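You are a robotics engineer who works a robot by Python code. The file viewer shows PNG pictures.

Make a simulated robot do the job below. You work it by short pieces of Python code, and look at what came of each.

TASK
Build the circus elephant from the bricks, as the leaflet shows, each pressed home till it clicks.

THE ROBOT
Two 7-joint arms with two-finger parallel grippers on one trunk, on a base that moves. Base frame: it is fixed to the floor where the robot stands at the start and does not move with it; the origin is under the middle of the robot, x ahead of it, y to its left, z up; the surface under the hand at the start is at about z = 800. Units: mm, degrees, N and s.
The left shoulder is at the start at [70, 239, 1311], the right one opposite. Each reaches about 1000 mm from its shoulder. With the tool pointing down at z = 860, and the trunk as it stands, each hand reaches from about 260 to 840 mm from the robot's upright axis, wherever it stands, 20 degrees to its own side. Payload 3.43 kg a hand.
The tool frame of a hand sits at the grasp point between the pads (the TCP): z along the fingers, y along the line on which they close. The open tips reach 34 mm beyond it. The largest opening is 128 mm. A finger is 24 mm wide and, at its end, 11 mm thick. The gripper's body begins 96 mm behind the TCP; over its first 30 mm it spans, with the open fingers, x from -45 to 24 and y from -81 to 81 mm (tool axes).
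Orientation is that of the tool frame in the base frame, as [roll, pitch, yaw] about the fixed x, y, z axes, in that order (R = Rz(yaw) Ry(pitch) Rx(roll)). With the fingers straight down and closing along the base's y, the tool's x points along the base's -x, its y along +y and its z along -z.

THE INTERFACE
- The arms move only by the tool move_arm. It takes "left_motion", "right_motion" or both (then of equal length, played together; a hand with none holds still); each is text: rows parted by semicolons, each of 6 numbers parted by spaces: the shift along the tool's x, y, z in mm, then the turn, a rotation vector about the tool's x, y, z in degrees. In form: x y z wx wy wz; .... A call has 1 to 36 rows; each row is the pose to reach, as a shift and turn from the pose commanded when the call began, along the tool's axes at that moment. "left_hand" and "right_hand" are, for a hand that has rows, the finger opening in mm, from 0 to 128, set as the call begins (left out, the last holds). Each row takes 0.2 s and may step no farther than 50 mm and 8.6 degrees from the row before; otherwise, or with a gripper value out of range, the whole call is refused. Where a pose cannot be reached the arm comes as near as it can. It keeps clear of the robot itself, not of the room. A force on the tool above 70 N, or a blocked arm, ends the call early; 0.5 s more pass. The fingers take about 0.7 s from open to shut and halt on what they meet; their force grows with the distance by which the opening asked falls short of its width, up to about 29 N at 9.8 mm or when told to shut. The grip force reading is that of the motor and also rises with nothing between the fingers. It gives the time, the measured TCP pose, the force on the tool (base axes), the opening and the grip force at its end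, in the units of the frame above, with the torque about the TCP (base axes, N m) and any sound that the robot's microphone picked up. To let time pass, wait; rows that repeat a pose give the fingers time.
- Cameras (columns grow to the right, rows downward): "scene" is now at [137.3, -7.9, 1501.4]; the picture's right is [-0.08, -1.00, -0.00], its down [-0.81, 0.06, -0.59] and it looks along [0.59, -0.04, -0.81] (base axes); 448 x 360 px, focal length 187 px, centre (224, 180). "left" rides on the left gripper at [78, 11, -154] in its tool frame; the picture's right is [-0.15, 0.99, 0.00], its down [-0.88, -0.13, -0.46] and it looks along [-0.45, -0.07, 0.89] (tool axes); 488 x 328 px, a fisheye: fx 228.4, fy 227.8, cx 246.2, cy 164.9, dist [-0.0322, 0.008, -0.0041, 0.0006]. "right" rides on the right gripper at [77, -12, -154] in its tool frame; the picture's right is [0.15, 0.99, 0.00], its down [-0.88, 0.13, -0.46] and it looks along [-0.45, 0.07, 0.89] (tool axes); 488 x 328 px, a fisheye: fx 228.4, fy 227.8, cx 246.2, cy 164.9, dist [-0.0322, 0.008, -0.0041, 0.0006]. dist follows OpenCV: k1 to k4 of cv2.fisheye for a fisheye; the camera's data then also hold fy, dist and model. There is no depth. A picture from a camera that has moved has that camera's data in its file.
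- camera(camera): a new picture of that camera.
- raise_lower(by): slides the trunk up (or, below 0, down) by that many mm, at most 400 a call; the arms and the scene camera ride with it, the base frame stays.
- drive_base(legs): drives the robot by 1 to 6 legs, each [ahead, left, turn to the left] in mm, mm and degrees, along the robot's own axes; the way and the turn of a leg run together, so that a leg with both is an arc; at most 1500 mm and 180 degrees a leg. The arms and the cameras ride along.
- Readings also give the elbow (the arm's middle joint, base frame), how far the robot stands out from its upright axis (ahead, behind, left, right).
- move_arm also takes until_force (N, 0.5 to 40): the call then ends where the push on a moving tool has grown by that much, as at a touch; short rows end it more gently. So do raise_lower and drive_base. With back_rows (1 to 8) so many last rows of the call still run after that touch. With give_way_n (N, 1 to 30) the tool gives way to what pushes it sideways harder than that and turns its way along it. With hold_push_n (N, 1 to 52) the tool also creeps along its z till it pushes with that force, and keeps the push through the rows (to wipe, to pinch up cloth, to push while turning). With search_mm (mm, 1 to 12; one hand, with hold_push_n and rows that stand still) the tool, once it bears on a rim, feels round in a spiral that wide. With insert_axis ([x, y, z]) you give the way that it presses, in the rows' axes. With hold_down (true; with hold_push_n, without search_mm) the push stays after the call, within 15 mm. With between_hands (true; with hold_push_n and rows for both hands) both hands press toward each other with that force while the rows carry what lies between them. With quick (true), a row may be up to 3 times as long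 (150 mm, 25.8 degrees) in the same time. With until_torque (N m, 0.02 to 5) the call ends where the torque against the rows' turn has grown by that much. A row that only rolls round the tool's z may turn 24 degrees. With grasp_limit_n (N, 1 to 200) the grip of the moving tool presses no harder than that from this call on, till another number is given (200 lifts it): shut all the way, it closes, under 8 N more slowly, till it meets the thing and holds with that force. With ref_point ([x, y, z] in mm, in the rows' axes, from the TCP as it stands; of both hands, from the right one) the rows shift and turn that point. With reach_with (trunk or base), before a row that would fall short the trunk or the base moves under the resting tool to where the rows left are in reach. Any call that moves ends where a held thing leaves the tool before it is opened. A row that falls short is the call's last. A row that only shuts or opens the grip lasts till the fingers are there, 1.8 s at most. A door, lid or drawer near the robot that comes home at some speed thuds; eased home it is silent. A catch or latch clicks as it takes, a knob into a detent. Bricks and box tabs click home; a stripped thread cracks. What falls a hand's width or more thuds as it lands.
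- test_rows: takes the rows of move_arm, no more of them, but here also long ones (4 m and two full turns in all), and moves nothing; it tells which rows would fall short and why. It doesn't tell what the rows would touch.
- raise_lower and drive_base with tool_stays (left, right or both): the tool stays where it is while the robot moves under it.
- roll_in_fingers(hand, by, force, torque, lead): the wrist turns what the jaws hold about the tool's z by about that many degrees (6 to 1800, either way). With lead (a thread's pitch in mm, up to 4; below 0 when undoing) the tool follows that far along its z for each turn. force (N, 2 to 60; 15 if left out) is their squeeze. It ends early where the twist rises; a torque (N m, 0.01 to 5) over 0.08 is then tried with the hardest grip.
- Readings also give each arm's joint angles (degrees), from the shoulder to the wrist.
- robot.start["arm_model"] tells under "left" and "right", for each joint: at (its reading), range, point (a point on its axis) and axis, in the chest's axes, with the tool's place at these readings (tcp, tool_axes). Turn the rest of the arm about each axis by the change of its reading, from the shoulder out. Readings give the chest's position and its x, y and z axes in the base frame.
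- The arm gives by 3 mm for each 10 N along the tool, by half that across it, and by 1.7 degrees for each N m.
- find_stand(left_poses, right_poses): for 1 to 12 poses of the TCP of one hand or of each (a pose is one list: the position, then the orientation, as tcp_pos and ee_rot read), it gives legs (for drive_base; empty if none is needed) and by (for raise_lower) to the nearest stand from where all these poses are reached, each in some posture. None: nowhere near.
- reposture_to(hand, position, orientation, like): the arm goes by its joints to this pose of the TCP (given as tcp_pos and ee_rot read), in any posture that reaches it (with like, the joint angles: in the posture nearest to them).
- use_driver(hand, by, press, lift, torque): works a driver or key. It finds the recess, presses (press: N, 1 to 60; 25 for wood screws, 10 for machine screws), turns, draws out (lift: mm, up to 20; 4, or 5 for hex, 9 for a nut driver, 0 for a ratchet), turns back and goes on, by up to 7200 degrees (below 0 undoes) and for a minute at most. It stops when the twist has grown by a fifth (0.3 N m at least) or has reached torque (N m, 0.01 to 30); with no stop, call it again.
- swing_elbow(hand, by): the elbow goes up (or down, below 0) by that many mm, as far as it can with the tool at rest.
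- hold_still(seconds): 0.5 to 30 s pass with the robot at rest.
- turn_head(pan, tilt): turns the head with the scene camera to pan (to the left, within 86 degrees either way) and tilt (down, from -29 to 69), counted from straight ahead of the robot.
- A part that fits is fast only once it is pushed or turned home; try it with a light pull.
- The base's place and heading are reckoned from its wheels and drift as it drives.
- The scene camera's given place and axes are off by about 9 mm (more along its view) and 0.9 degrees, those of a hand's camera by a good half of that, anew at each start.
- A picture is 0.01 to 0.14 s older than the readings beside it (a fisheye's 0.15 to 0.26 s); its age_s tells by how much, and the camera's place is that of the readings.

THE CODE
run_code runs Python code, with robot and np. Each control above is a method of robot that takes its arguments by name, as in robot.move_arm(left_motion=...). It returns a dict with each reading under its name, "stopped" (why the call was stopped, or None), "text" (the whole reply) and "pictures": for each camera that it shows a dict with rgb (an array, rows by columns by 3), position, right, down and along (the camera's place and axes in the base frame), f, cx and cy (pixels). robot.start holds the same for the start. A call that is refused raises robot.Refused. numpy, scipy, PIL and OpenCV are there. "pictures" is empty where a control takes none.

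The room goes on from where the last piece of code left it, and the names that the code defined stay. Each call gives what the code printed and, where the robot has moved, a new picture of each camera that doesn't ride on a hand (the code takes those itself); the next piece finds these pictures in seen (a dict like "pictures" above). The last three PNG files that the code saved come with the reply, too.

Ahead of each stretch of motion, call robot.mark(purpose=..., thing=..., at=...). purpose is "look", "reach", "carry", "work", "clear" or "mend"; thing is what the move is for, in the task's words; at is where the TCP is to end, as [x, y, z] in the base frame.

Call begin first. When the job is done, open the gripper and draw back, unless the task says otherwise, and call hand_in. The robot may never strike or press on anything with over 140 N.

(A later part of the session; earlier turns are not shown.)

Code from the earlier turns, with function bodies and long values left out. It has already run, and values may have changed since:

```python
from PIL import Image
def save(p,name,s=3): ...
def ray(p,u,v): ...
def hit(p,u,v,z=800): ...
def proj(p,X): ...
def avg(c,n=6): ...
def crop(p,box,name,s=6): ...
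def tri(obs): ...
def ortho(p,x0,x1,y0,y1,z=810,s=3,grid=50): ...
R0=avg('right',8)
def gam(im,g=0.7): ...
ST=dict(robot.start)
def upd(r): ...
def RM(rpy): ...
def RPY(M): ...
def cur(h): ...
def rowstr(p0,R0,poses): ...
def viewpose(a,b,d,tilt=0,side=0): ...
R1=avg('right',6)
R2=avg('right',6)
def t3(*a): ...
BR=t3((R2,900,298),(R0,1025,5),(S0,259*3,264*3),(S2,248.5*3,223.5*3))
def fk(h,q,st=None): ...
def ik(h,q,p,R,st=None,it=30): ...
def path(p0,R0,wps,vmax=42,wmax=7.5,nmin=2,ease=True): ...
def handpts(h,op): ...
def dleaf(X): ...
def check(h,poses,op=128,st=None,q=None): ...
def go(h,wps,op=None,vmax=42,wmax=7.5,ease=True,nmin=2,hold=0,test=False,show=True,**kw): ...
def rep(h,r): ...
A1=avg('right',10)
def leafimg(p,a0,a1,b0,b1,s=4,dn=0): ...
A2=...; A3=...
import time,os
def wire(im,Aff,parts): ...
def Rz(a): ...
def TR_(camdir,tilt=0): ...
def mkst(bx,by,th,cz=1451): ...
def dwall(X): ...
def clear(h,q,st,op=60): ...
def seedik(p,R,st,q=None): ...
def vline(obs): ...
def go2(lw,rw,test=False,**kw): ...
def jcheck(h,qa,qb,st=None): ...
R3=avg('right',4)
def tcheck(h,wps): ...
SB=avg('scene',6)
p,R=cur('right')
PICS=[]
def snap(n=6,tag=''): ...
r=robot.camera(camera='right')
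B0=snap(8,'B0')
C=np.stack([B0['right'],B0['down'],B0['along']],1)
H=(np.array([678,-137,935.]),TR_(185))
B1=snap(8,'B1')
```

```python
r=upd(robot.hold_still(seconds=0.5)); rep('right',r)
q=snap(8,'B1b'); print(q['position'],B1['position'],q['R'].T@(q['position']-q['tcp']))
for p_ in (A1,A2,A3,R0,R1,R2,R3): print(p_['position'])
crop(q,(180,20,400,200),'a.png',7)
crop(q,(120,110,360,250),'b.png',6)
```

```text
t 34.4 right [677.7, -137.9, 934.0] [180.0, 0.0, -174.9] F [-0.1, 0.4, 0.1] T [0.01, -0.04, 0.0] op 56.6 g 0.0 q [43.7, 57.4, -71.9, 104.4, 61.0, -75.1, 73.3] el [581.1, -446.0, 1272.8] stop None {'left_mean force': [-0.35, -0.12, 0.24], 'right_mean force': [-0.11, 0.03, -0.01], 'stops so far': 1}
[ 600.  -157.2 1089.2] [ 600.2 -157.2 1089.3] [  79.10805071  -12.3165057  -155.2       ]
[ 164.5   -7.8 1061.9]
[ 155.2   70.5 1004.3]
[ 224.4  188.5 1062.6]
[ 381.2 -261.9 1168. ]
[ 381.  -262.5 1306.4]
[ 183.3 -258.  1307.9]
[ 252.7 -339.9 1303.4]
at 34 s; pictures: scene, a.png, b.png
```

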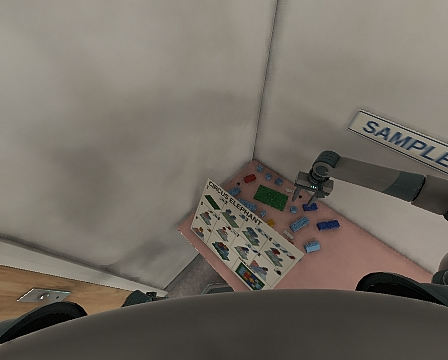

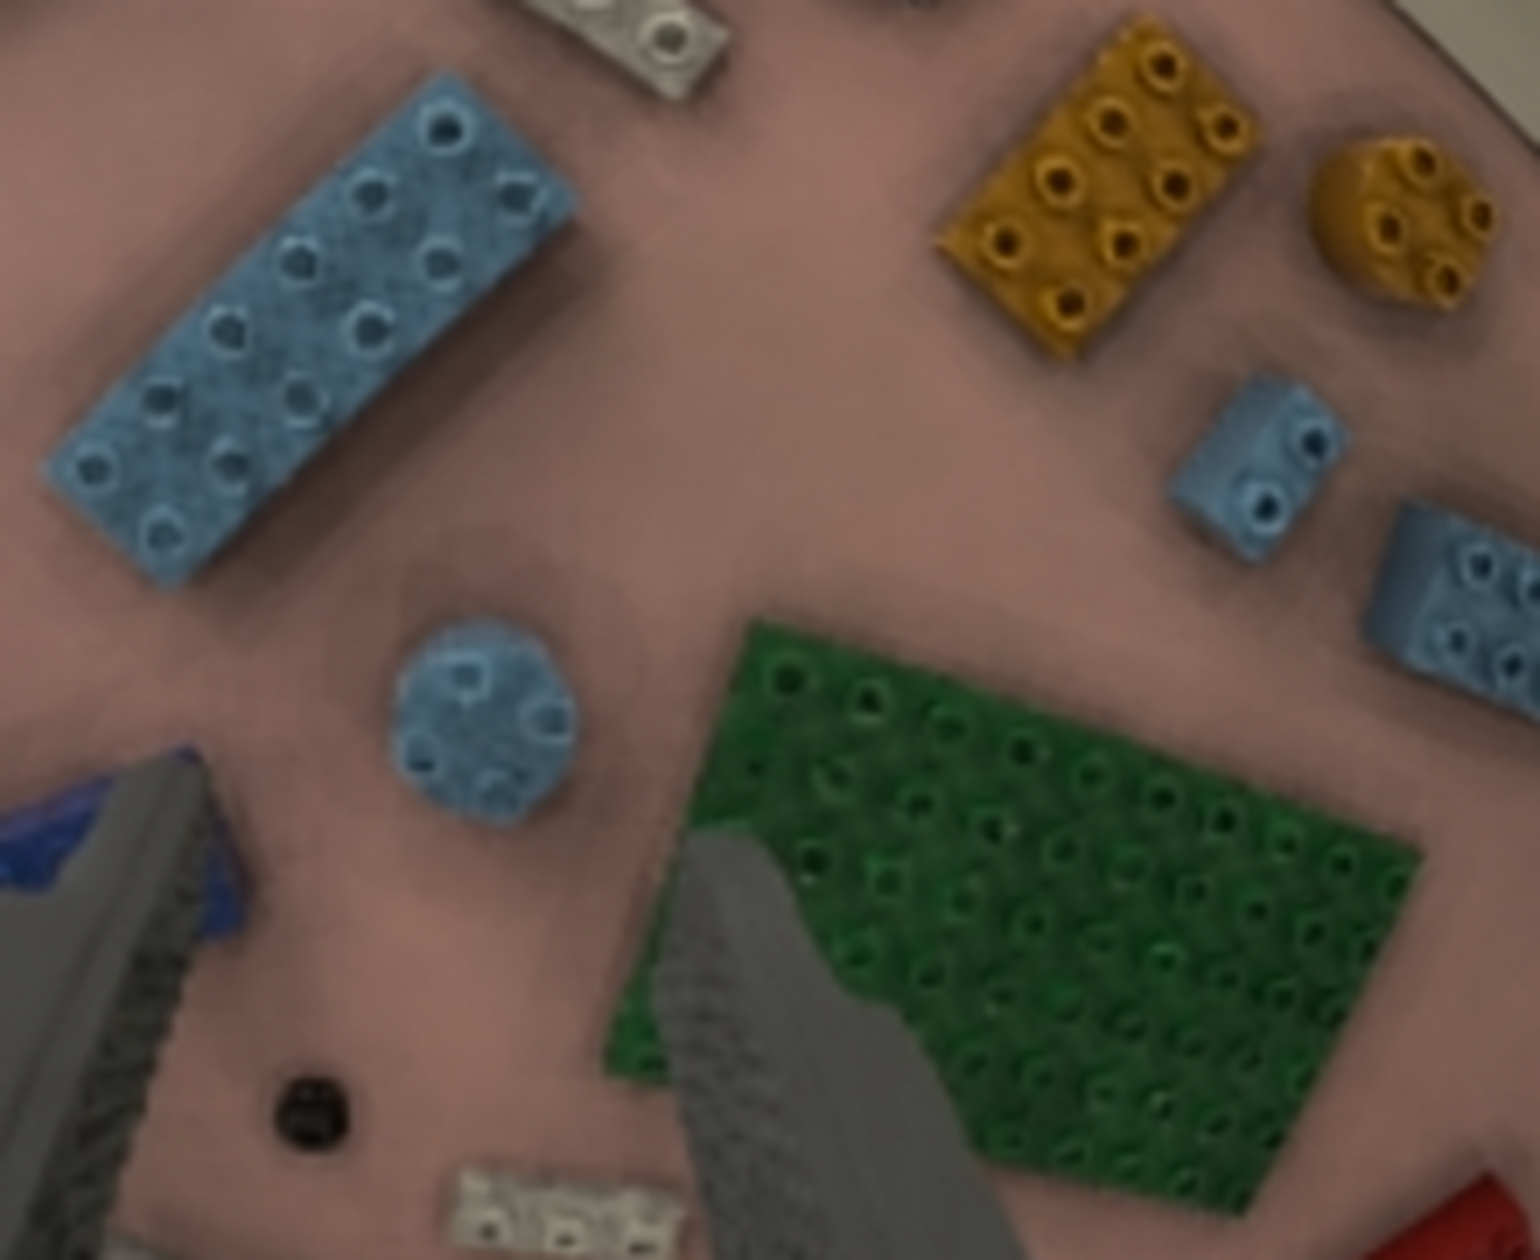

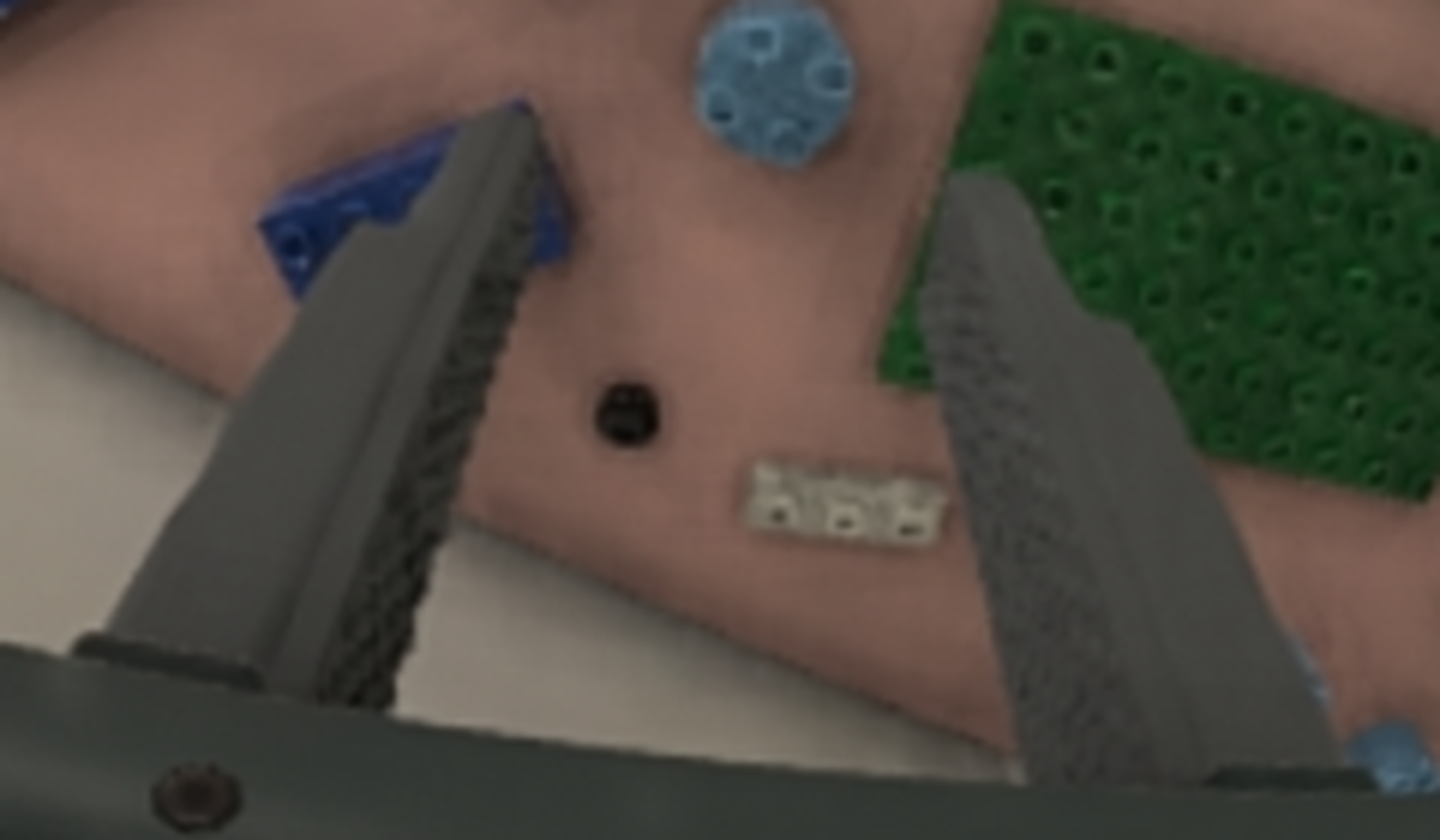

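```python
src=r'''
import numpy as np, cv2
from scipy.spatial.transform import Rotation as Rot
G=dict(P=16.0,HP=6.4,rs=4.8,hs=4.0,rh=2.8,gap=0.15,base=6.4,lip=6.4)
_K=dict(f=228.4,fy=227.8,cx=246.2,cy=164.9,k=[-0.0322,0.008,-0.0041,0.0006],off=-0.0)
SS=3
def mkrays():
    global RAYS
    u=(np.arange(488*SS)+.5)/SS-.5-_K['off']; v=(np.arange(328*SS)+.5)/SS-.5-_K['off']
    x,y=np.meshgrid((u-_K['cx'])/_K['f'],(v-_K['cy'])/_K['fy']); td=np.hypot(x,y); t=td.copy(); k=_K['k']
    for _ in range(10): t=td/(1+k[0]*t**2+k[1]*t**4+k[2]*t**6+k[3]*t**8)
    s=np.sin(t)/np.maximum(td,1e-9); RAYS=np.stack([x*s,y*s,np.cos(t)],-1).astype(np.float32)
mkrays()
def pc(X):
    x,y,z=X[...,0],X[...,1],X[...,2]; r=np.hypot(x,y); t=np.arctan2(r,z); k=_K['k']
    s=t*(1+k[0]*t**2+k[1]*t**4+k[2]*t**6+k[3]*t**8)/np.maximum(r,1e-9)
    return np.stack([_K['cx']+_K['f']*x*s+_K['off'],_K['cy']+_K['fy']*y*s+_K['off']],-1)
def T4(R=None,p=(0,0,0)):
    T=np.eye(4); T[:3,3]=p
    if R is not None: T[:3,:3]=R
    return T
def ap(T,X): return np.asarray(X,float)@T[:3,:3].T+T[:3,3]
inv=np.linalg.inv
def box(x0,x1,y0,y1,z0,z1,extra=None):
    pl=[(0,0,1,z1,0),(1,0,0,x1,1),(-1,0,0,-x0,2),(0,1,0,y1,3),(0,-1,0,-y0,4),(0,0,-1,-z0,5)]
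    if extra: pl+=extra
    return ('poly',np.array(pl,float),np.array([[x,y,z] for x in (x0,(x0+x1)/2,x1) for y in (y0,(y0+y1)/2,y1) for z in (z0,z1)]))
def cyl(x,y,r,z0,z1,stud=False):
    return ('cyl',(x,y,r,z0,z1,stud),np.array([[x+a,y+b,z] for a in (-r,r) for b in (-r,r) for z in (z0,z1)]))
def shape(kind,nx,ny,h):
    """origin: middle of the underside; slope falls toward +x"""
    P=G['P']; H=G['base'] if kind=='base' else h*G['HP']; a=nx*P/2-G['gap']; b=ny*P/2-G['gap']
    if kind=='round': pr=[cyl(0,0,a,0,H)]
    elif kind=='slope':
        n=np.array([H-G['lip'],0,a]); n/=np.linalg.norm(n); pr=[box(-a,a,-b,b,0,H,[(n[0],0,n[2],n[2]*H,9)])]
    else: pr=[box(-a,a,-b,b,0,H)]
    for i in range(nx):
        if kind=='slope' and i>0: continue
        for j in range(ny): pr.append(cyl((i-(nx-1)/2)*P,(j-(ny-1)/2)*P,G['rs'],H,H+G['hs'],True))
    return pr
def fingers(op,m=0):
    pr=[]
    for s in (-1,1):
        # inner face at op/2, thickening upward
        n=np.array([0,s,0.14]); n/=np.linalg.norm(n); y0,y1=sorted([s*(op/2-m),s*(op/2+30+m)])
        pr.append(box(-12-m,12+m,y0,y1,-100,34+m,[(n[0],n[1],n[2],n@[0,s*(op/2+11+m),34],6)]))
        y0,y1=sorted([s*(op/2-m),s*(op/2+26+m)]); pr.append(box(-13-m,13+m,y0,y1,-100,-8+m))
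    pr.append(box(-45,26+m,-85,85,-126,-96+m)); return pr
def render(objs,roi):
    """objs: list of (prims, T_cam_obj); labels 16*(k+1)+face"""
    u0,v0,u1,v1=roi; Rr=RAYS[v0*SS:v1*SS,u0*SS:u1*SS]; Z=np.full(Rr.shape[:2],1e9,np.float32); Lb=np.zeros(Rr.shape[:2],np.int32)
    for k,(prs,T) in enumerate(objs):
        Ti=inv(T); o=Ti[:3,3].astype(np.float32); Rm=Ti[:3,:3].astype(np.float32)
        for typ,dat,bb in prs:
            uv=pc(ap(T,bb)); pad=1.0 if typ=='cyl' else 8
            a0=max(0,int((uv[:,0].min()-pad-u0+.5)*SS)); a1=min(Z.shape[1],int((uv[:,0].max()+pad-u0+.5)*SS)+1)
            b0=max(0,int((uv[:,1].min()-pad-v0+.5)*SS)); b1=min(Z.shape[0],int((uv[:,1].max()+pad-v0+.5)*SS)+1)
            if a1<=a0 or b1<=b0: continue
            d=Rr[b0:b1,a0:a1]@Rm.T
            with np.errstate(all='ignore'):
                if typ=='poly':
                    t=np.full(d.shape[:2],-1e9,np.float32); tx=np.full(d.shape[:2],1e9,np.float32); f=np.zeros(d.shape[:2],np.int32)
                    for pl in dat:
                        dn=d@pl[:3].astype(np.float32); num=np.float32(pl[3]-o@pl[:3]); tt=num/dn
                        e=(dn<0)&(tt>t); t=np.where(e,tt,t); f[e]=int(pl[4]); tx=np.where(dn>0,np.minimum(tx,tt),tx)
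                    ok=(t<tx)&(t>0)
                else:
                    x,y,r,z0,z1,stud=dat; ox=o[0]-np.float32(x); oy=o[1]-np.float32(y); dx,dy,dz=d[...,0],d[...,1],d[...,2]
                    tt=(np.float32(z1)-o[2])/dz; r2=(ox+tt*dx)**2+(oy+tt*dy)**2; top=(r2<r*r)&(tt>0)
                    A=dx*dx+dy*dy; B=ox*dx+oy*dy; ts=(-B-np.sqrt(B*B-A*np.float32(ox*ox+oy*oy-r*r)))/A; zs=o[2]+ts*dz
                    side=(zs>z0)&(zs<z1)&(ts>0); an=np.nan_to_num(np.arctan2(oy+ts*dy,ox+ts*dx))/(2*np.pi)+.5
                    t=np.where(top,tt,ts); ok=top|side
                    if stud: f=np.where(top,np.where(r2<G['rh']**2,11,10),12+(an*4).astype(np.int32)%4)
                    else: f=np.where(top,0,1+(an*8).astype(np.int32)%8)
                ok&=t<Z[b0:b1,a0:a1]
            Z[b0:b1,a0:a1][ok]=t[ok]; Lb[b0:b1,a0:a1][ok]=16*(k+1)+f[ok]
    return Lb
def down(a): return cv2.resize(a,(a.shape[1]//SS,a.shape[0]//SS),interpolation=cv2.INTER_AREA)
SIG=0.6
def band(a,m,mb):
    return (a-cv2.GaussianBlur(a*m,(0,0),2.5)/mb)
def dT(v): return T4(Rot.from_rotvec(np.radians(v[3:6])).as_matrix(),v[:3])
def fit(img,fn,x0,steps,roi,masks=(),prior=None,its=6,focus=None,grow=5,sig0=1.5,pmask=None):
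    """fn(x)-> objs ; focus: indices of the objects whose surroundings count"""
    u0,v0,u1,v1=roi; I0=np.asarray(img[v0:v1,u0:u1],np.float32); x=np.array(x0,float); x00=x.copy()
    m0=(RAYS[v0*SS+1:v1*SS:SS,u0*SS+1:u1*SS:SS,2]>np.cos(np.radians(61.5)))
    if len(masks): m0&=down((render(masks,roi)>0).astype(np.float32))<0.01
    if pmask is not None: m0&=pmask[v0:v1,u0:u1]
    for it in range(its):
        ex=sig0*max(0,1-it/2.0); sg=np.hypot(SIG,ex); I=cv2.GaussianBlur(I0,(0,0),ex) if ex>0.1 else I0
        Lb=render(fn(x),roi); ob=Lb//16-1
        fo=np.isin(ob,focus) if focus is not None else ob>=0
        g=grow+int(2*ex); m=(cv2.dilate((down(fo.astype(np.float32))>0).astype(np.uint8),cv2.getStructuringElement(2,(2*g+1,2*g+1)))>0)&m0
        mf=m.astype(np.float32); mb=np.maximum(cv2.GaussianBlur(mf,(0,0),2.5),1e-3)
        ids=np.unique(Lb); W=[]; keep=[]
        for l in ids:
            w=cv2.GaussianBlur(down((Lb==l).astype(np.float32)),(0,0),sg)
            if w[m].sum()>0.3: W.append(w); keep.append(l)
        Wr=np.stack([w[m] for w in W],1); Wb=np.stack([band(w,mf,mb)[m] for w in W],1); Ib=band(I,mf[...,None],mb[...,None])[m]; Ir=I[m]
        keep=np.array(keep); C0=np.zeros((len(keep),3))
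        for k in np.unique(keep//16):
            w=Wr[:,keep//16==k].sum(1)**4+1e-9; C0[keep//16==k]=w@Ir/w.sum()
        A=Wb.T@Wb+0.03*Wr.T@Wr+0.05*np.eye(len(keep)); C=np.linalg.solve(A,Wb.T@Ib+0.03*Wr.T@Ir+0.05*C0)
        tab=np.zeros((max(Lb.max()//16+40,60)*16,3),np.float32); tab[:]=Ir.mean(0)
        for k in np.unique(keep//16): tab[k*16:k*16+16]=C0[keep//16==k][0]
        tab[keep]=C
        syn=lambda L: cv2.GaussianBlur(down(tab[L]),(0,0),sg)
        S=syn(Lb); res=Ib-band(S,mf[...,None],mb[...,None])[m]
        rn=np.linalg.norm(res,axis=1); s=max(np.median(rn),1.0); wt=1/(1+(rn/(2.5*s))**2)
        J=[]
        for i,h in enumerate(steps):
            e=np.zeros(len(x)); e[i]=h
            J.append((band(syn(render(fn(x+e),roi))-syn(render(fn(x-e),roi)),mf[...,None],mb[...,None])[m]/(2*h)).ravel())
        J=np.array(J).T; w3=np.repeat(wt,3)/(s*s*6)
        Hh=J.T@(J*w3[:,None]); b=J.T@(res.ravel()*w3)
        if prior is not None: Pm=np.diag(1/np.array(prior,float)**2); Hh=Hh+Pm; b=b-Pm@(x-x00)
        dx=np.linalg.solve(Hh+1e-6*np.eye(len(x)),b); lim=np.abs(dx/np.array(steps)).max()
        dx*=min(1.25,5/max(lim,1e-9)); x+=dx
        if it>=2 and lim<0.12: break
    return dict(x=x,sd=np.sqrt(np.diag(inv(Hh+1e-6*np.eye(len(x))))),res=float(np.sqrt((res**2).mean())),S=S,I=I0,m=m,Lb=render(fn(x),roi),it=it,last=lim,roi=roi)
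def roi_of(objs,pad=10):
    uv=np.concatenate([pc(ap(T,p[2])) for prs,T in objs for p in prs])
    return (int(max(0,uv[:,0].min()-pad)),int(max(0,uv[:,1].min()-pad)),int(min(488,uv[:,0].max()+pad)),int(min(328,uv[:,1].max()+pad)))
def view(f,s=6):
    g=lambda a:(255*(np.clip(a,0,255)/255.)**0.7).astype(np.uint8)
    I=g(cv2.resize(f['I'],None,fx=s,fy=s,interpolation=cv2.INTER_CUBIC)); L=cv2.resize(f['Lb'].astype(np.float32),(I.shape[1],I.shape[0]),interpolation=cv2.INTER_NEAREST).astype(int)
    k=L%16; L2=np.where(k>=12,L-k+10,L); e=np.zeros(L.shape,bool); e[1:]|=L2[1:]!=L2[:-1]; e[:,1:]|=L2[:,1:]!=L2[:,:-1]
    O=I.copy(); O[e]=(0.45*O[e]+0.55*np.array([255,255,0])).astype(np.uint8)
    S=g(cv2.resize(f['S']*(0.4+0.6*f['m'][...,None]).astype(np.float32),None,fx=s,fy=s,interpolation=cv2.INTER_CUBIC))
    return I,O,S
'''
open('vis.py','w').write(src); exec(src)
def camT(p): 
    M=np.stack([p['right'],p['down'],p['along']],1); U,_,V=np.linalg.svd(M); return T4(U@V,p['position'])
DC=np.eye(4)
MOUNT=T4(Rot.from_matrix(B1['R'].T@camT(B1)[:3,:3]).as_matrix(),[77.5,-12,-154.5])
def Wp(x,y,z,yaw): return T4(Rz(yaw),[x,y,z])
def show(fs,name,s=5,which=(0,1,2)):
    rows=[np.hstack([view(f,s)[i] for i in which]) for f in fs]; w=max(r.shape[1] for r in rows)
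    Image.fromarray(np.vstack([np.pad(r,((0,4),(0,w-r.shape[1]),(0,0))) for r in rows])).save(name)
B1b=q
pa=[hit(B1b,u/7+180-.43,v/7+20-.43,811) for u,v in [(790,678),(1400,885),(1240,1200)]]; print(pa)
d=pa[1]-pa[0]; yaw=np.degrees(np.arctan2(-d[1],-d[0])); c=pa[0]+d/2+Rz(yaw)@[0,40,0]; print(c,yaw,np.linalg.norm(d))
TP=Wp(c[0],c[1],800.6,yaw); base=shape('base',10,6,1)
t0=time.time()
Tc=inv(camT(B1b)); 
f=fit(B1b['rgb'],lambda x:[(base,Tc@TP@dT(x))],np.zeros(6),[.4,.4,.8,.6,.4,.3],roi_of([(base,Tc@TP)]),masks=[(fingers(B1b['op'],4),inv(MOUNT))],its=8)
print(f['x'].round(2),f['sd'].round(2),f['res'],f['it'],time.time()-t0); show([f],'a.png',6,(1,2))
```

```text
[array([657.26251649, -82.98969021, 811.        ]), array([660.49079749,  63.24796466, 811.        ]), array([742.77155529,  60.36062368, 811.        ])]
[698.86691393 -10.75367088 811.        ] -91.26463214069307 146.27328362236653
[ 3.37 -0.77  4.84 -0.   -0.51 -0.18] [0.1  0.06 0.18 0.13 0.08 0.04] 3.9035208225250244 7 3.2460153102874756
at 34 s; pictures: a.png
```

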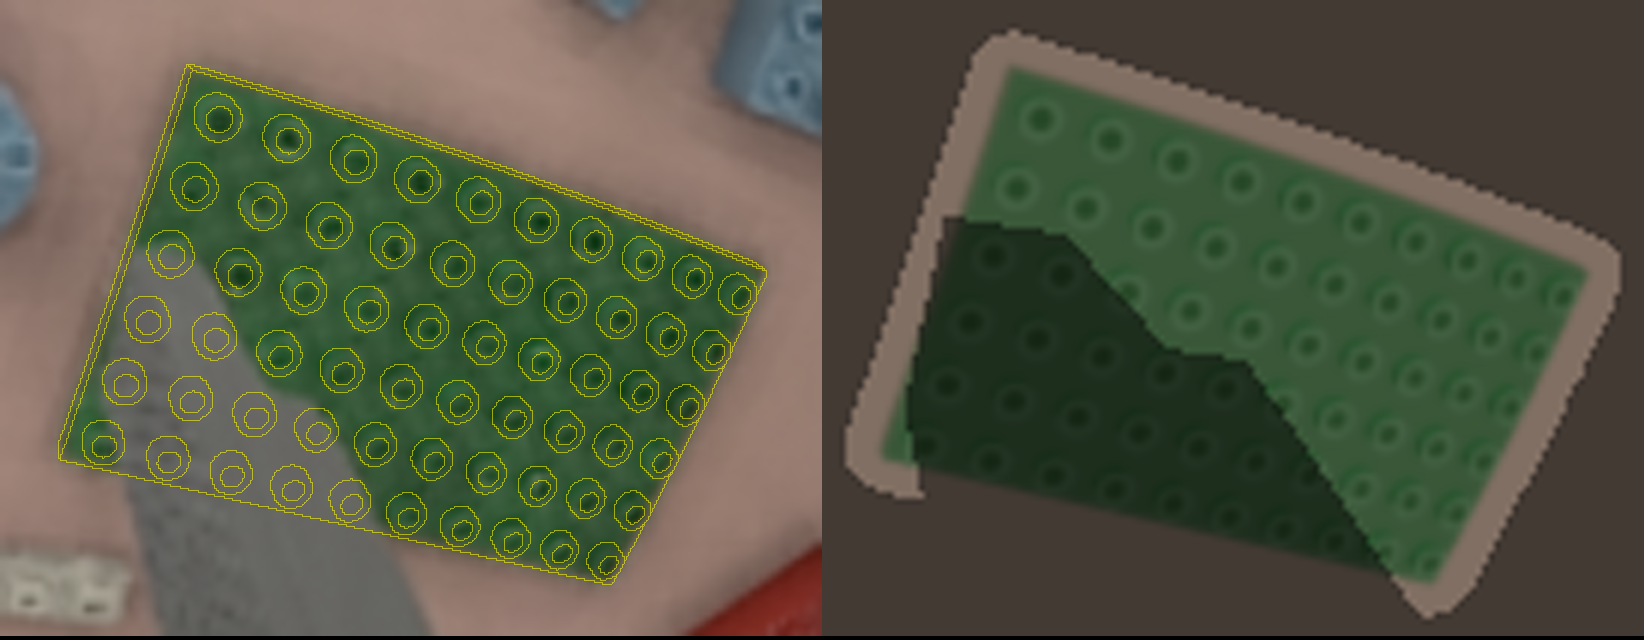

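```python
TP1=TP@dT(f['x'])
def withG(names,vals,fun):
    old={k:G[k] for k in names}; G.update(dict(zip(names,vals)))
    try: return fun()
    finally: G.update(old)
fm=[(fingers(B1b['op'],3),inv(MOUNT))]
names=['base','hs','rs','rh','gap']; g0=np.array([G[k] for k in names])
for pic in (B1,B1b):
    Tc=inv(camT(pic))
    f=fit(pic['rgb'],lambda x:[(withG(names,x[6:],lambda:shape('base',10,6,1)),Tc@TP1@dT(x)@T4(None,[0,0,6.4-x[6]]))],np.r_[np.zeros(6),g0],[.4,.4,.8,.6,.4,.3,.8,.7,.3,.3,.3],roi_of([(base,Tc@TP1)]),masks=fm,its=8,sig0=0)
    print('plate',f['x'].round(2),f['sd'].round(2),f['res'])
# loose parts: name: kind,nx,ny,h,x,y,yaw
PARTS=dict(legA=['round',2,2,3,676,-136,-18],legB=['round',2,2,3,812,40,0],legC=['round',2,2,3,842,103,0],legD=['round',2,2,3,470,-210,0],
 b22=['box',2,2,3,806,-24,-18],w1=['box',3,1,1,780,-94,-84],w2=['box',3,1,1,550,-149,70],e1=['round',1,1,1,768,-149,0],e2=['round',1,1,1,703,172,0],
 red4=['box',4,2,3,756,130,-40],head=['box',4,2,3,641,170,-32],bodyL=['box',6,2,3,598,80,-89],bodyR=['box',6,2,3,616,-183,-33],b12=['box',2,1,3,592,-8,-16],
 ypl=['box',4,2,1,553,-52,-25],hat=['round',2,2,3,535,5,0],brow=['slope',2,2,3,512,-104,70],red2=['box',2,2,3,503,-163,0],rump=['slope',2,4,3,542,-258,-140],
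 ears=['box',6,2,3,671,-302,-56],spare=['box',4,2,3,727,-206,-58])
ZT=803.
POSE={k:Wp(v[4],v[5],ZT,v[6]) for k,v in PARTS.items()}
SH=lambda k: shape(*PARTS[k][:4])
names=['HP','hs','rs','rh','gap']; g0=np.array([G[k] for k in names]); fs=[]
for k in ['bodyL','ypl','ears','bodyR','b12']:
    f=fit(B1b['rgb'],lambda x:[(SH(k),Tc@POSE[k]@dT(np.r_[x[:3],0,0,x[3]]))],np.zeros(4),[.5,.5,1,.6],roi_of([(SH(k),Tc@POSE[k])],14),masks=fm,its=12,sig0=3)
    POSE[k]=POSE[k]@dT(np.r_[f['x'][:3],0,0,f['x'][3]]); print(k,POSE[k][:3,3].round(1),f['x'].round(1),f['res'])
    f=fit(B1b['rgb'],lambda x:[(withG(names,x[4:],lambda:SH(k)),Tc@POSE[k]@dT(np.r_[x[:3],0,0,x[3]]))],np.r_[np.zeros(4),g0],[.5,.5,1,.6,.25,.7,.3,.3,.3],roi_of([(SH(k),Tc@POSE[k])],8),masks=fm,its=8,sig0=0,prior=[9,9,9,9,1,2,1,1,1])
    print('   ',f['x'].round(2),f['sd'].round(2),f['res']); fs.append(f)
show(fs[:4],'a.png',5)
```

```text
plate [-0.19  0.67 -2.06 -0.02  0.23 -0.08 14.24  4.77  5.06  2.8   0.17] [1.1e-01 7.0e-02 2.2e-01 1.1e-01 7.0e-02 4.0e-02 4.3e-01 1.3e-01 5.0e-02
 1.0e+03 6.0e-02] 3.498776912689209
plate [ 0.04  0.1  -0.77 -0.02  0.17  0.06 14.38  5.1   4.99  2.8   0.07] [1.0e-01 7.0e-02 2.1e-01 1.1e-01 7.0e-02 4.0e-02 4.4e-01 1.2e-01 4.0e-02
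 1.0e+03 5.0e-02] 3.66090989112854
bodyL [597.3  78.  806.4] [ 2.  -0.7  3.4  0.6] 5.673763275146484
    [-1.71 -0.01 -1.58  0.04  5.55  6.51  4.87  2.8  -0.05] [0.31 0.07 0.4  0.13 0.15 0.28 0.1  1.   0.13] 5.387271881103516
ypl [550.1 -52.3 805.6] [-2.5 -1.6  2.6  0.7] 6.417585372924805
    [-0.44  0.29 -3.46 -0.12  7.25  5.61  4.66  2.8  -0.72] [0.16 0.14 0.5  0.13 0.15 0.28 0.06 1.   0.1 ] 6.018719673156738
ears [ 670.1 -300.9  807. ] [-1.4 -0.1  4.   1. ] 6.484349250793457
    [-1.26  0.02  1.7   0.13  6.46  4.47  4.81  2.8   0.69] [0.23 0.07 0.5  0.1  0.13 0.23 0.08 1.   0.07] 6.201955795288086
bodyR [ 616.  -180.8  805.4] [-1.2  1.8  2.4  0.3] 5.829143047332764
    [-0.06  0.05  1.76  0.02  6.53  1.93  4.48  2.8   0.3 ] [0.05 0.04 0.56 0.07 0.18 0.28 0.05 1.   0.07] 5.768679141998291
b12 [590.3 -13.1 812.4] [-0.2 -5.4  9.4 -5.6] 5.010432243347168
    [-0.51  0.95  0.65 -0.18  5.15  5.36  4.55  2.8  -0.44] [0.16 0.34 0.65 0.33 0.19 0.33 0.11 1.   0.12] 4.805735111236572
at 34 s; pictures: a.png
```

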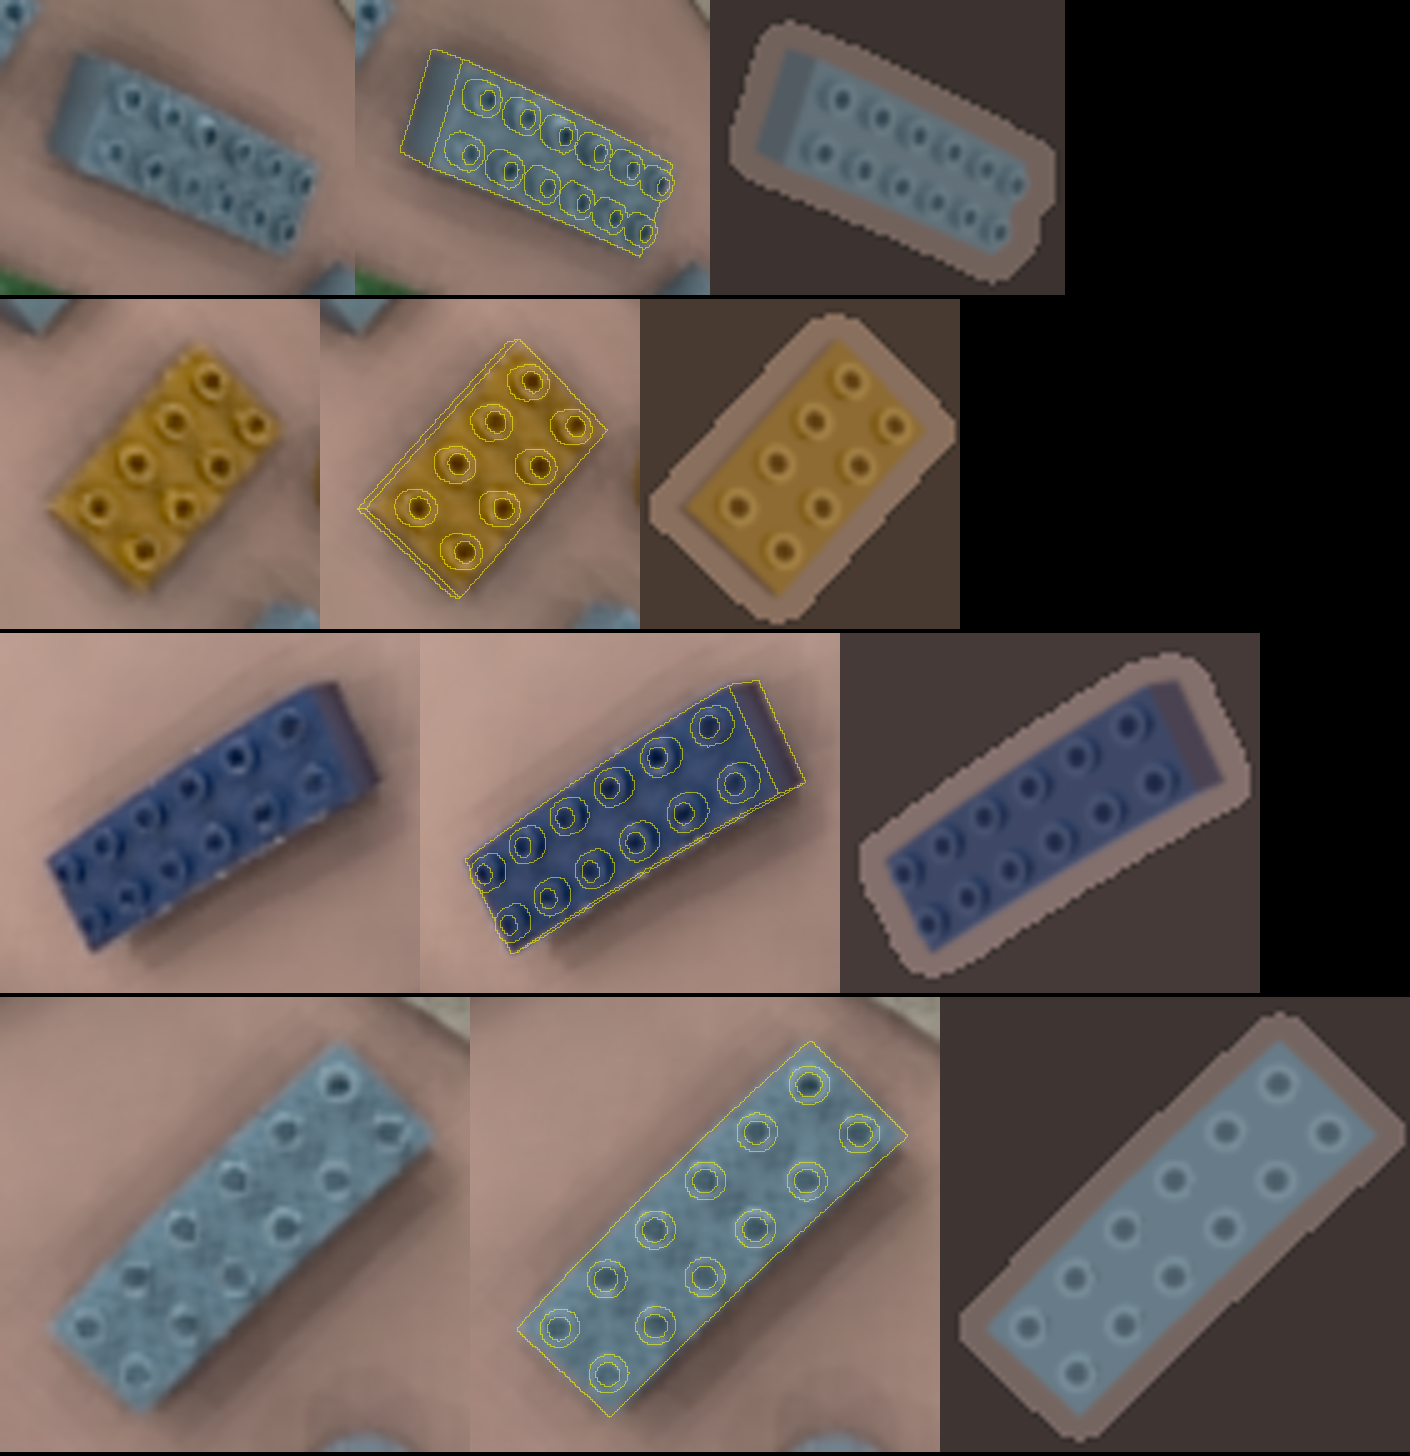

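```python
G.update(hs=4.6,rs=4.75,base=6.4)
def fover(pic,op,box_,s=9,M=None):
    M=MOUNT if M is None else M
    u0,v0,u1,v1=box_; im=gam(cv2.resize(np.asarray(pic['rgb'],np.float32)[v0:v1,u0:u1],None,fx=s,fy=s,interpolation=cv2.INTER_CUBIC),0.6).copy()
    def line(a,b):
        t=np.linspace(0,1,12)[:,None]; uv=(pc(ap(inv(M),np.array(a)*(1-t)+np.array(b)*t))-[u0,v0]+.5)*s
        cv2.polylines(im,[uv.round().astype(np.int32)],False,(255,255,0),1)
    for sg in (-1,1):
        y=sg*op/2
        for x in (-12,12): line([x,y,34],[x,y,-90])
        line([-12,y,34],[12,y,34]); line([12,y,34],[12,y+sg*11,34])
    return im
a=np.hstack([fover(R1,128.1,(110,110,190,200)),fover(R1,128.1,(300,130,380,220))]); b=np.hstack([fover(B0,59.5,(150,115,230,205)),fover(B0,59.5,(260,125,340,215))])
Image.fromarray(a).save('a.png'); Image.fromarray(b).save('b.png')
```

```text
at 34 s; pictures: a.png, b.png
```

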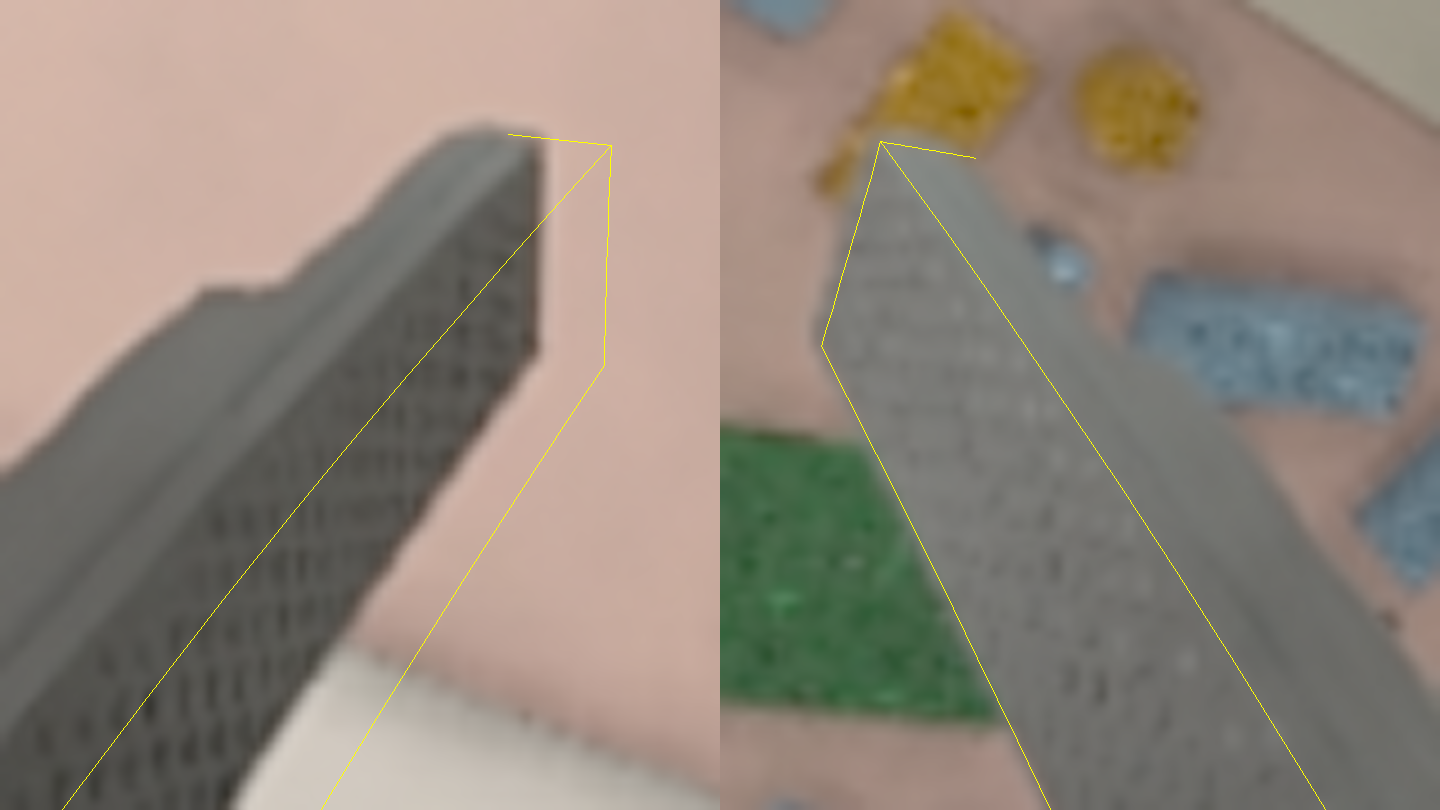

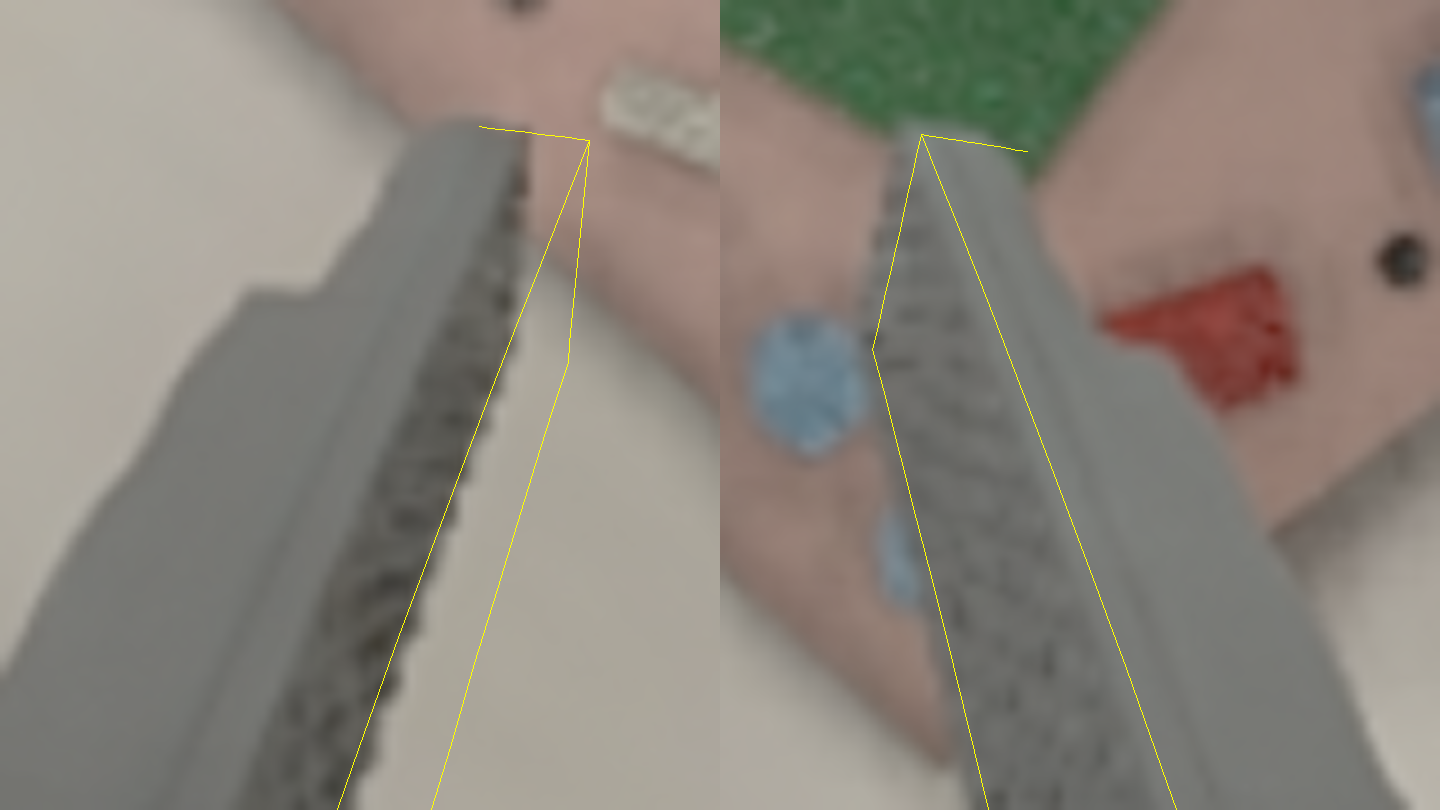

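```python
from scipy.optimize import least_squares
MOUNT0=MOUNT.copy()
def cpx(u,v,o): return np.array([u/9+o[0]-.5,v/9+o[1]-.5])
FP=[(128.1,-1,12,cpx(543,133,(110,110))),(128.1,-1,-12,cpx(540,352,(110,110))),(128.1,1,12,cpx(871-720,132,(300,130))),(128.1,1,-12,cpx(811-720,335,(300,130))),
    (59.5,-1,12,cpx(530,130,(150,115))),(59.5,1,12,cpx(900-720,122,(260,125))),(59.5,1,-12,cpx(860-720,328,(260,125)))]
FL=[(128.1,-1,cpx(232,808,(110,110))),(128.1,1,cpx(1043-720,808,(300,130))),(59.5,-1,cpx(352,808,(150,115))),(59.5,1,cpx(968-720,808,(260,125)))]
def fres(M,dl):
    r=[]
    for op,s,x,uv in FP: r+=list((pc(ap(inv(M),[x,s*(op+dl)/2,34]))-uv)/0.7)
    for op,s,uv in FL:
        zz=np.linspace(34,-70,400); L=pc(ap(inv(M),np.c_[np.full(400,-12),np.full(400,s*(op+dl)/2),zz])); r.append((np.interp(uv[1],L[:,1],L[:,0])-uv[0])/0.7)
    return r
def mnt(v): return T4(Rot.from_rotvec(np.radians(v[3:6])).as_matrix()@MOUNT0[:3,:3],MOUNT0[:3,3]+v[:3])
s=least_squares(lambda v:np.r_[fres(mnt(v),v[6]),v[:3]/4,v[3:6]/0.4],np.zeros(7)); print(s.x.round(2),s.fun.round(1))
MOUNT=mnt(s.x); DL=s.x[6]
base=shape('base',10,6,1)
for pic in (B0,B1,B1b):
    Tc=inv(camT(pic)); fm=[(fingers(pic['op']+DL,2.5),inv(MOUNT))]
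    f=fit(pic['rgb'],lambda x:[(base,Tc@TP1@dT(x))],np.zeros(6),[.4,.4,.8,.6,.4,.3],roi_of([(base,Tc@TP1)],16),masks=fm,its=10,sig0=3)
    T=TP1@dT(f['x']); pic['plate']=Tc@T; print(pic['tag'],T[:3,3].round(2),RPY(T[:3,:3]).round(2),f['sd'].round(2),f['res'])
for k in ['bodyL','ypl','ears','bodyR','head','red4','w2','w1','hat','legA']:
    f=fit(B1b['rgb'],lambda x:[(SH(k),Tc@POSE[k]@dT(np.r_[x[:3],0,0,x[3]]))],np.zeros(4),[.5,.5,1,.6 if PARTS[k][0]!='round' else 3],roi_of([(SH(k),Tc@POSE[k])],14),masks=fm,its=12,sig0=3)
    POSE[k]=POSE[k]@dT(np.r_[f['x'][:3],0,0,f['x'][3]]); print(k,POSE[k][:3,3].round(1),RPY(POSE[k][:3,:3])[2].round(1),f['sd'].round(2),f['res'])
```

```text
[-1.41  3.4   2.96 -0.28 -0.15  0.13  3.24] [ 0.7 -0.2  0.6  0.4 -0.3 -0.7 -0.2  0.2 -0.3 -1.   0.5 -0.2 -0.7  1.8
  0.3 -0.  -0.7  0.4 -0.4  0.8  0.7 -0.7 -0.4  0.3]
B0 [700.07 -15.1  807.64] [  1.56  -0.15 -91.38] [0.09 0.07 0.29 0.31 0.18 0.07] 3.403419256210327
B1 [698.19 -14.69 804.84] [-1.00e-02 -6.40e-01 -9.16e+01] [0.09 0.06 0.17 0.12 0.08 0.04] 3.648318290710449
B1b [697.39 -15.34 807.16] [ -0.22  -1.   -91.48] [0.1  0.06 0.18 0.11 0.07 0.04] 3.8229634761810303
bodyL [597.3  78.7 805.2] -88.3 [0.24 0.07 0.3  0.13] 5.56508731842041
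ypl [550.  -52.4 805.1] -24.4 [0.16 0.14 0.5  0.15] 6.37096643447876
ears [ 670.1 -301.   806.4] -55.0 [0.19 0.06 0.34 0.1 ] 6.4297380447387695
bodyR [ 616.  -180.8  805.2] -32.8 [0.05 0.04 0.28 0.07] 5.827704906463623
head [639.4 164.5 808.3] -33.3 [0.15 0.27 0.28 0.27] 4.568136215209961
red4 [758.8 132.6 801.2] -39.0 [0.12 0.34 0.31 0.23] 3.673894166946411
w2 [ 545.8 -149.5  804.9] 68.6 [0.06 0.12 0.55 0.19] 6.734296798706055
w1 [777.6 -93.3 810.4] -85.0 [0.17 0.42 0.64 0.42] 5.795938491821289
hat [533.6   2.5 810.2] -13.1 [0.16 0.34 0.56 0.47] 5.470973014831543
legA [ 677.1 -135.4  805.1] -15.2 [0.26 0.18 0.91 0.56] 4.871590614318848
at 34 s; pictures: none, as the robot has not moved
```

```python
def g32(p): return cv2.cvtColor(np.asarray(p['rgb'],np.float32),cv2.COLOR_RGB2GRAY)
for nm,(u0,v0,u1,v1) in dict(left=(90,60,170,125),mid=(180,25,270,110),right=(370,85,440,140),fing=(130,150,210,230),red=(355,180,410,225),plate=(310,115,390,190)).items():
    a=cv2.GaussianBlur(g32(B1),(0,0),1)[v0:v1,u0:u1].copy(); b=cv2.GaussianBlur(g32(B1b),(0,0),1)[v0:v1,u0:u1].copy()
    cc,w=cv2.findTransformECC(a,b,np.eye(2,3,dtype=np.float32),cv2.MOTION_TRANSLATION,(3,100,1e-6),None,1); print(nm,w[:,2].round(2),round(cc,4))
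x1=robot.camera(camera='right')['pictures']['right']; x2=robot.camera(camera='right')['pictures']['right']
print(x1['age_s'],x2['age_s'],np.std(g32(x1)-g32(x2)),np.std(g32(B1)-g32(B1b)))
u0,v0,u1,v1=180,25,390,200
Image.fromarray(np.hstack([cv2.resize(gam(np.asarray(p['rgb'],np.float32)[v0:v1,u0:u1]),None,fx=4,fy=4,interpolation=cv2.INTER_NEAREST) for p in (B1,B1b)])).save('a.png')
Image.fromarray(cv2.resize(np.clip(128+6*(B1['rgb']-B1b['rgb']),0,255).astype(np.uint8),None,fx=3,fy=3)).save('b.png')
```

```text
left [-0.67  0.52] 0.9988
mid [-0.16  0.05] 0.9865
right [ 0.54 -0.15] 0.9816
fing [-0.1   0.28] 0.994
red [ 0.6  -0.18] 0.9938
plate [0.46 0.1 ] 0.9776
0.201 0.201 1.3289926 3.3203473
at 34 s; pictures: a.png, b.png
```

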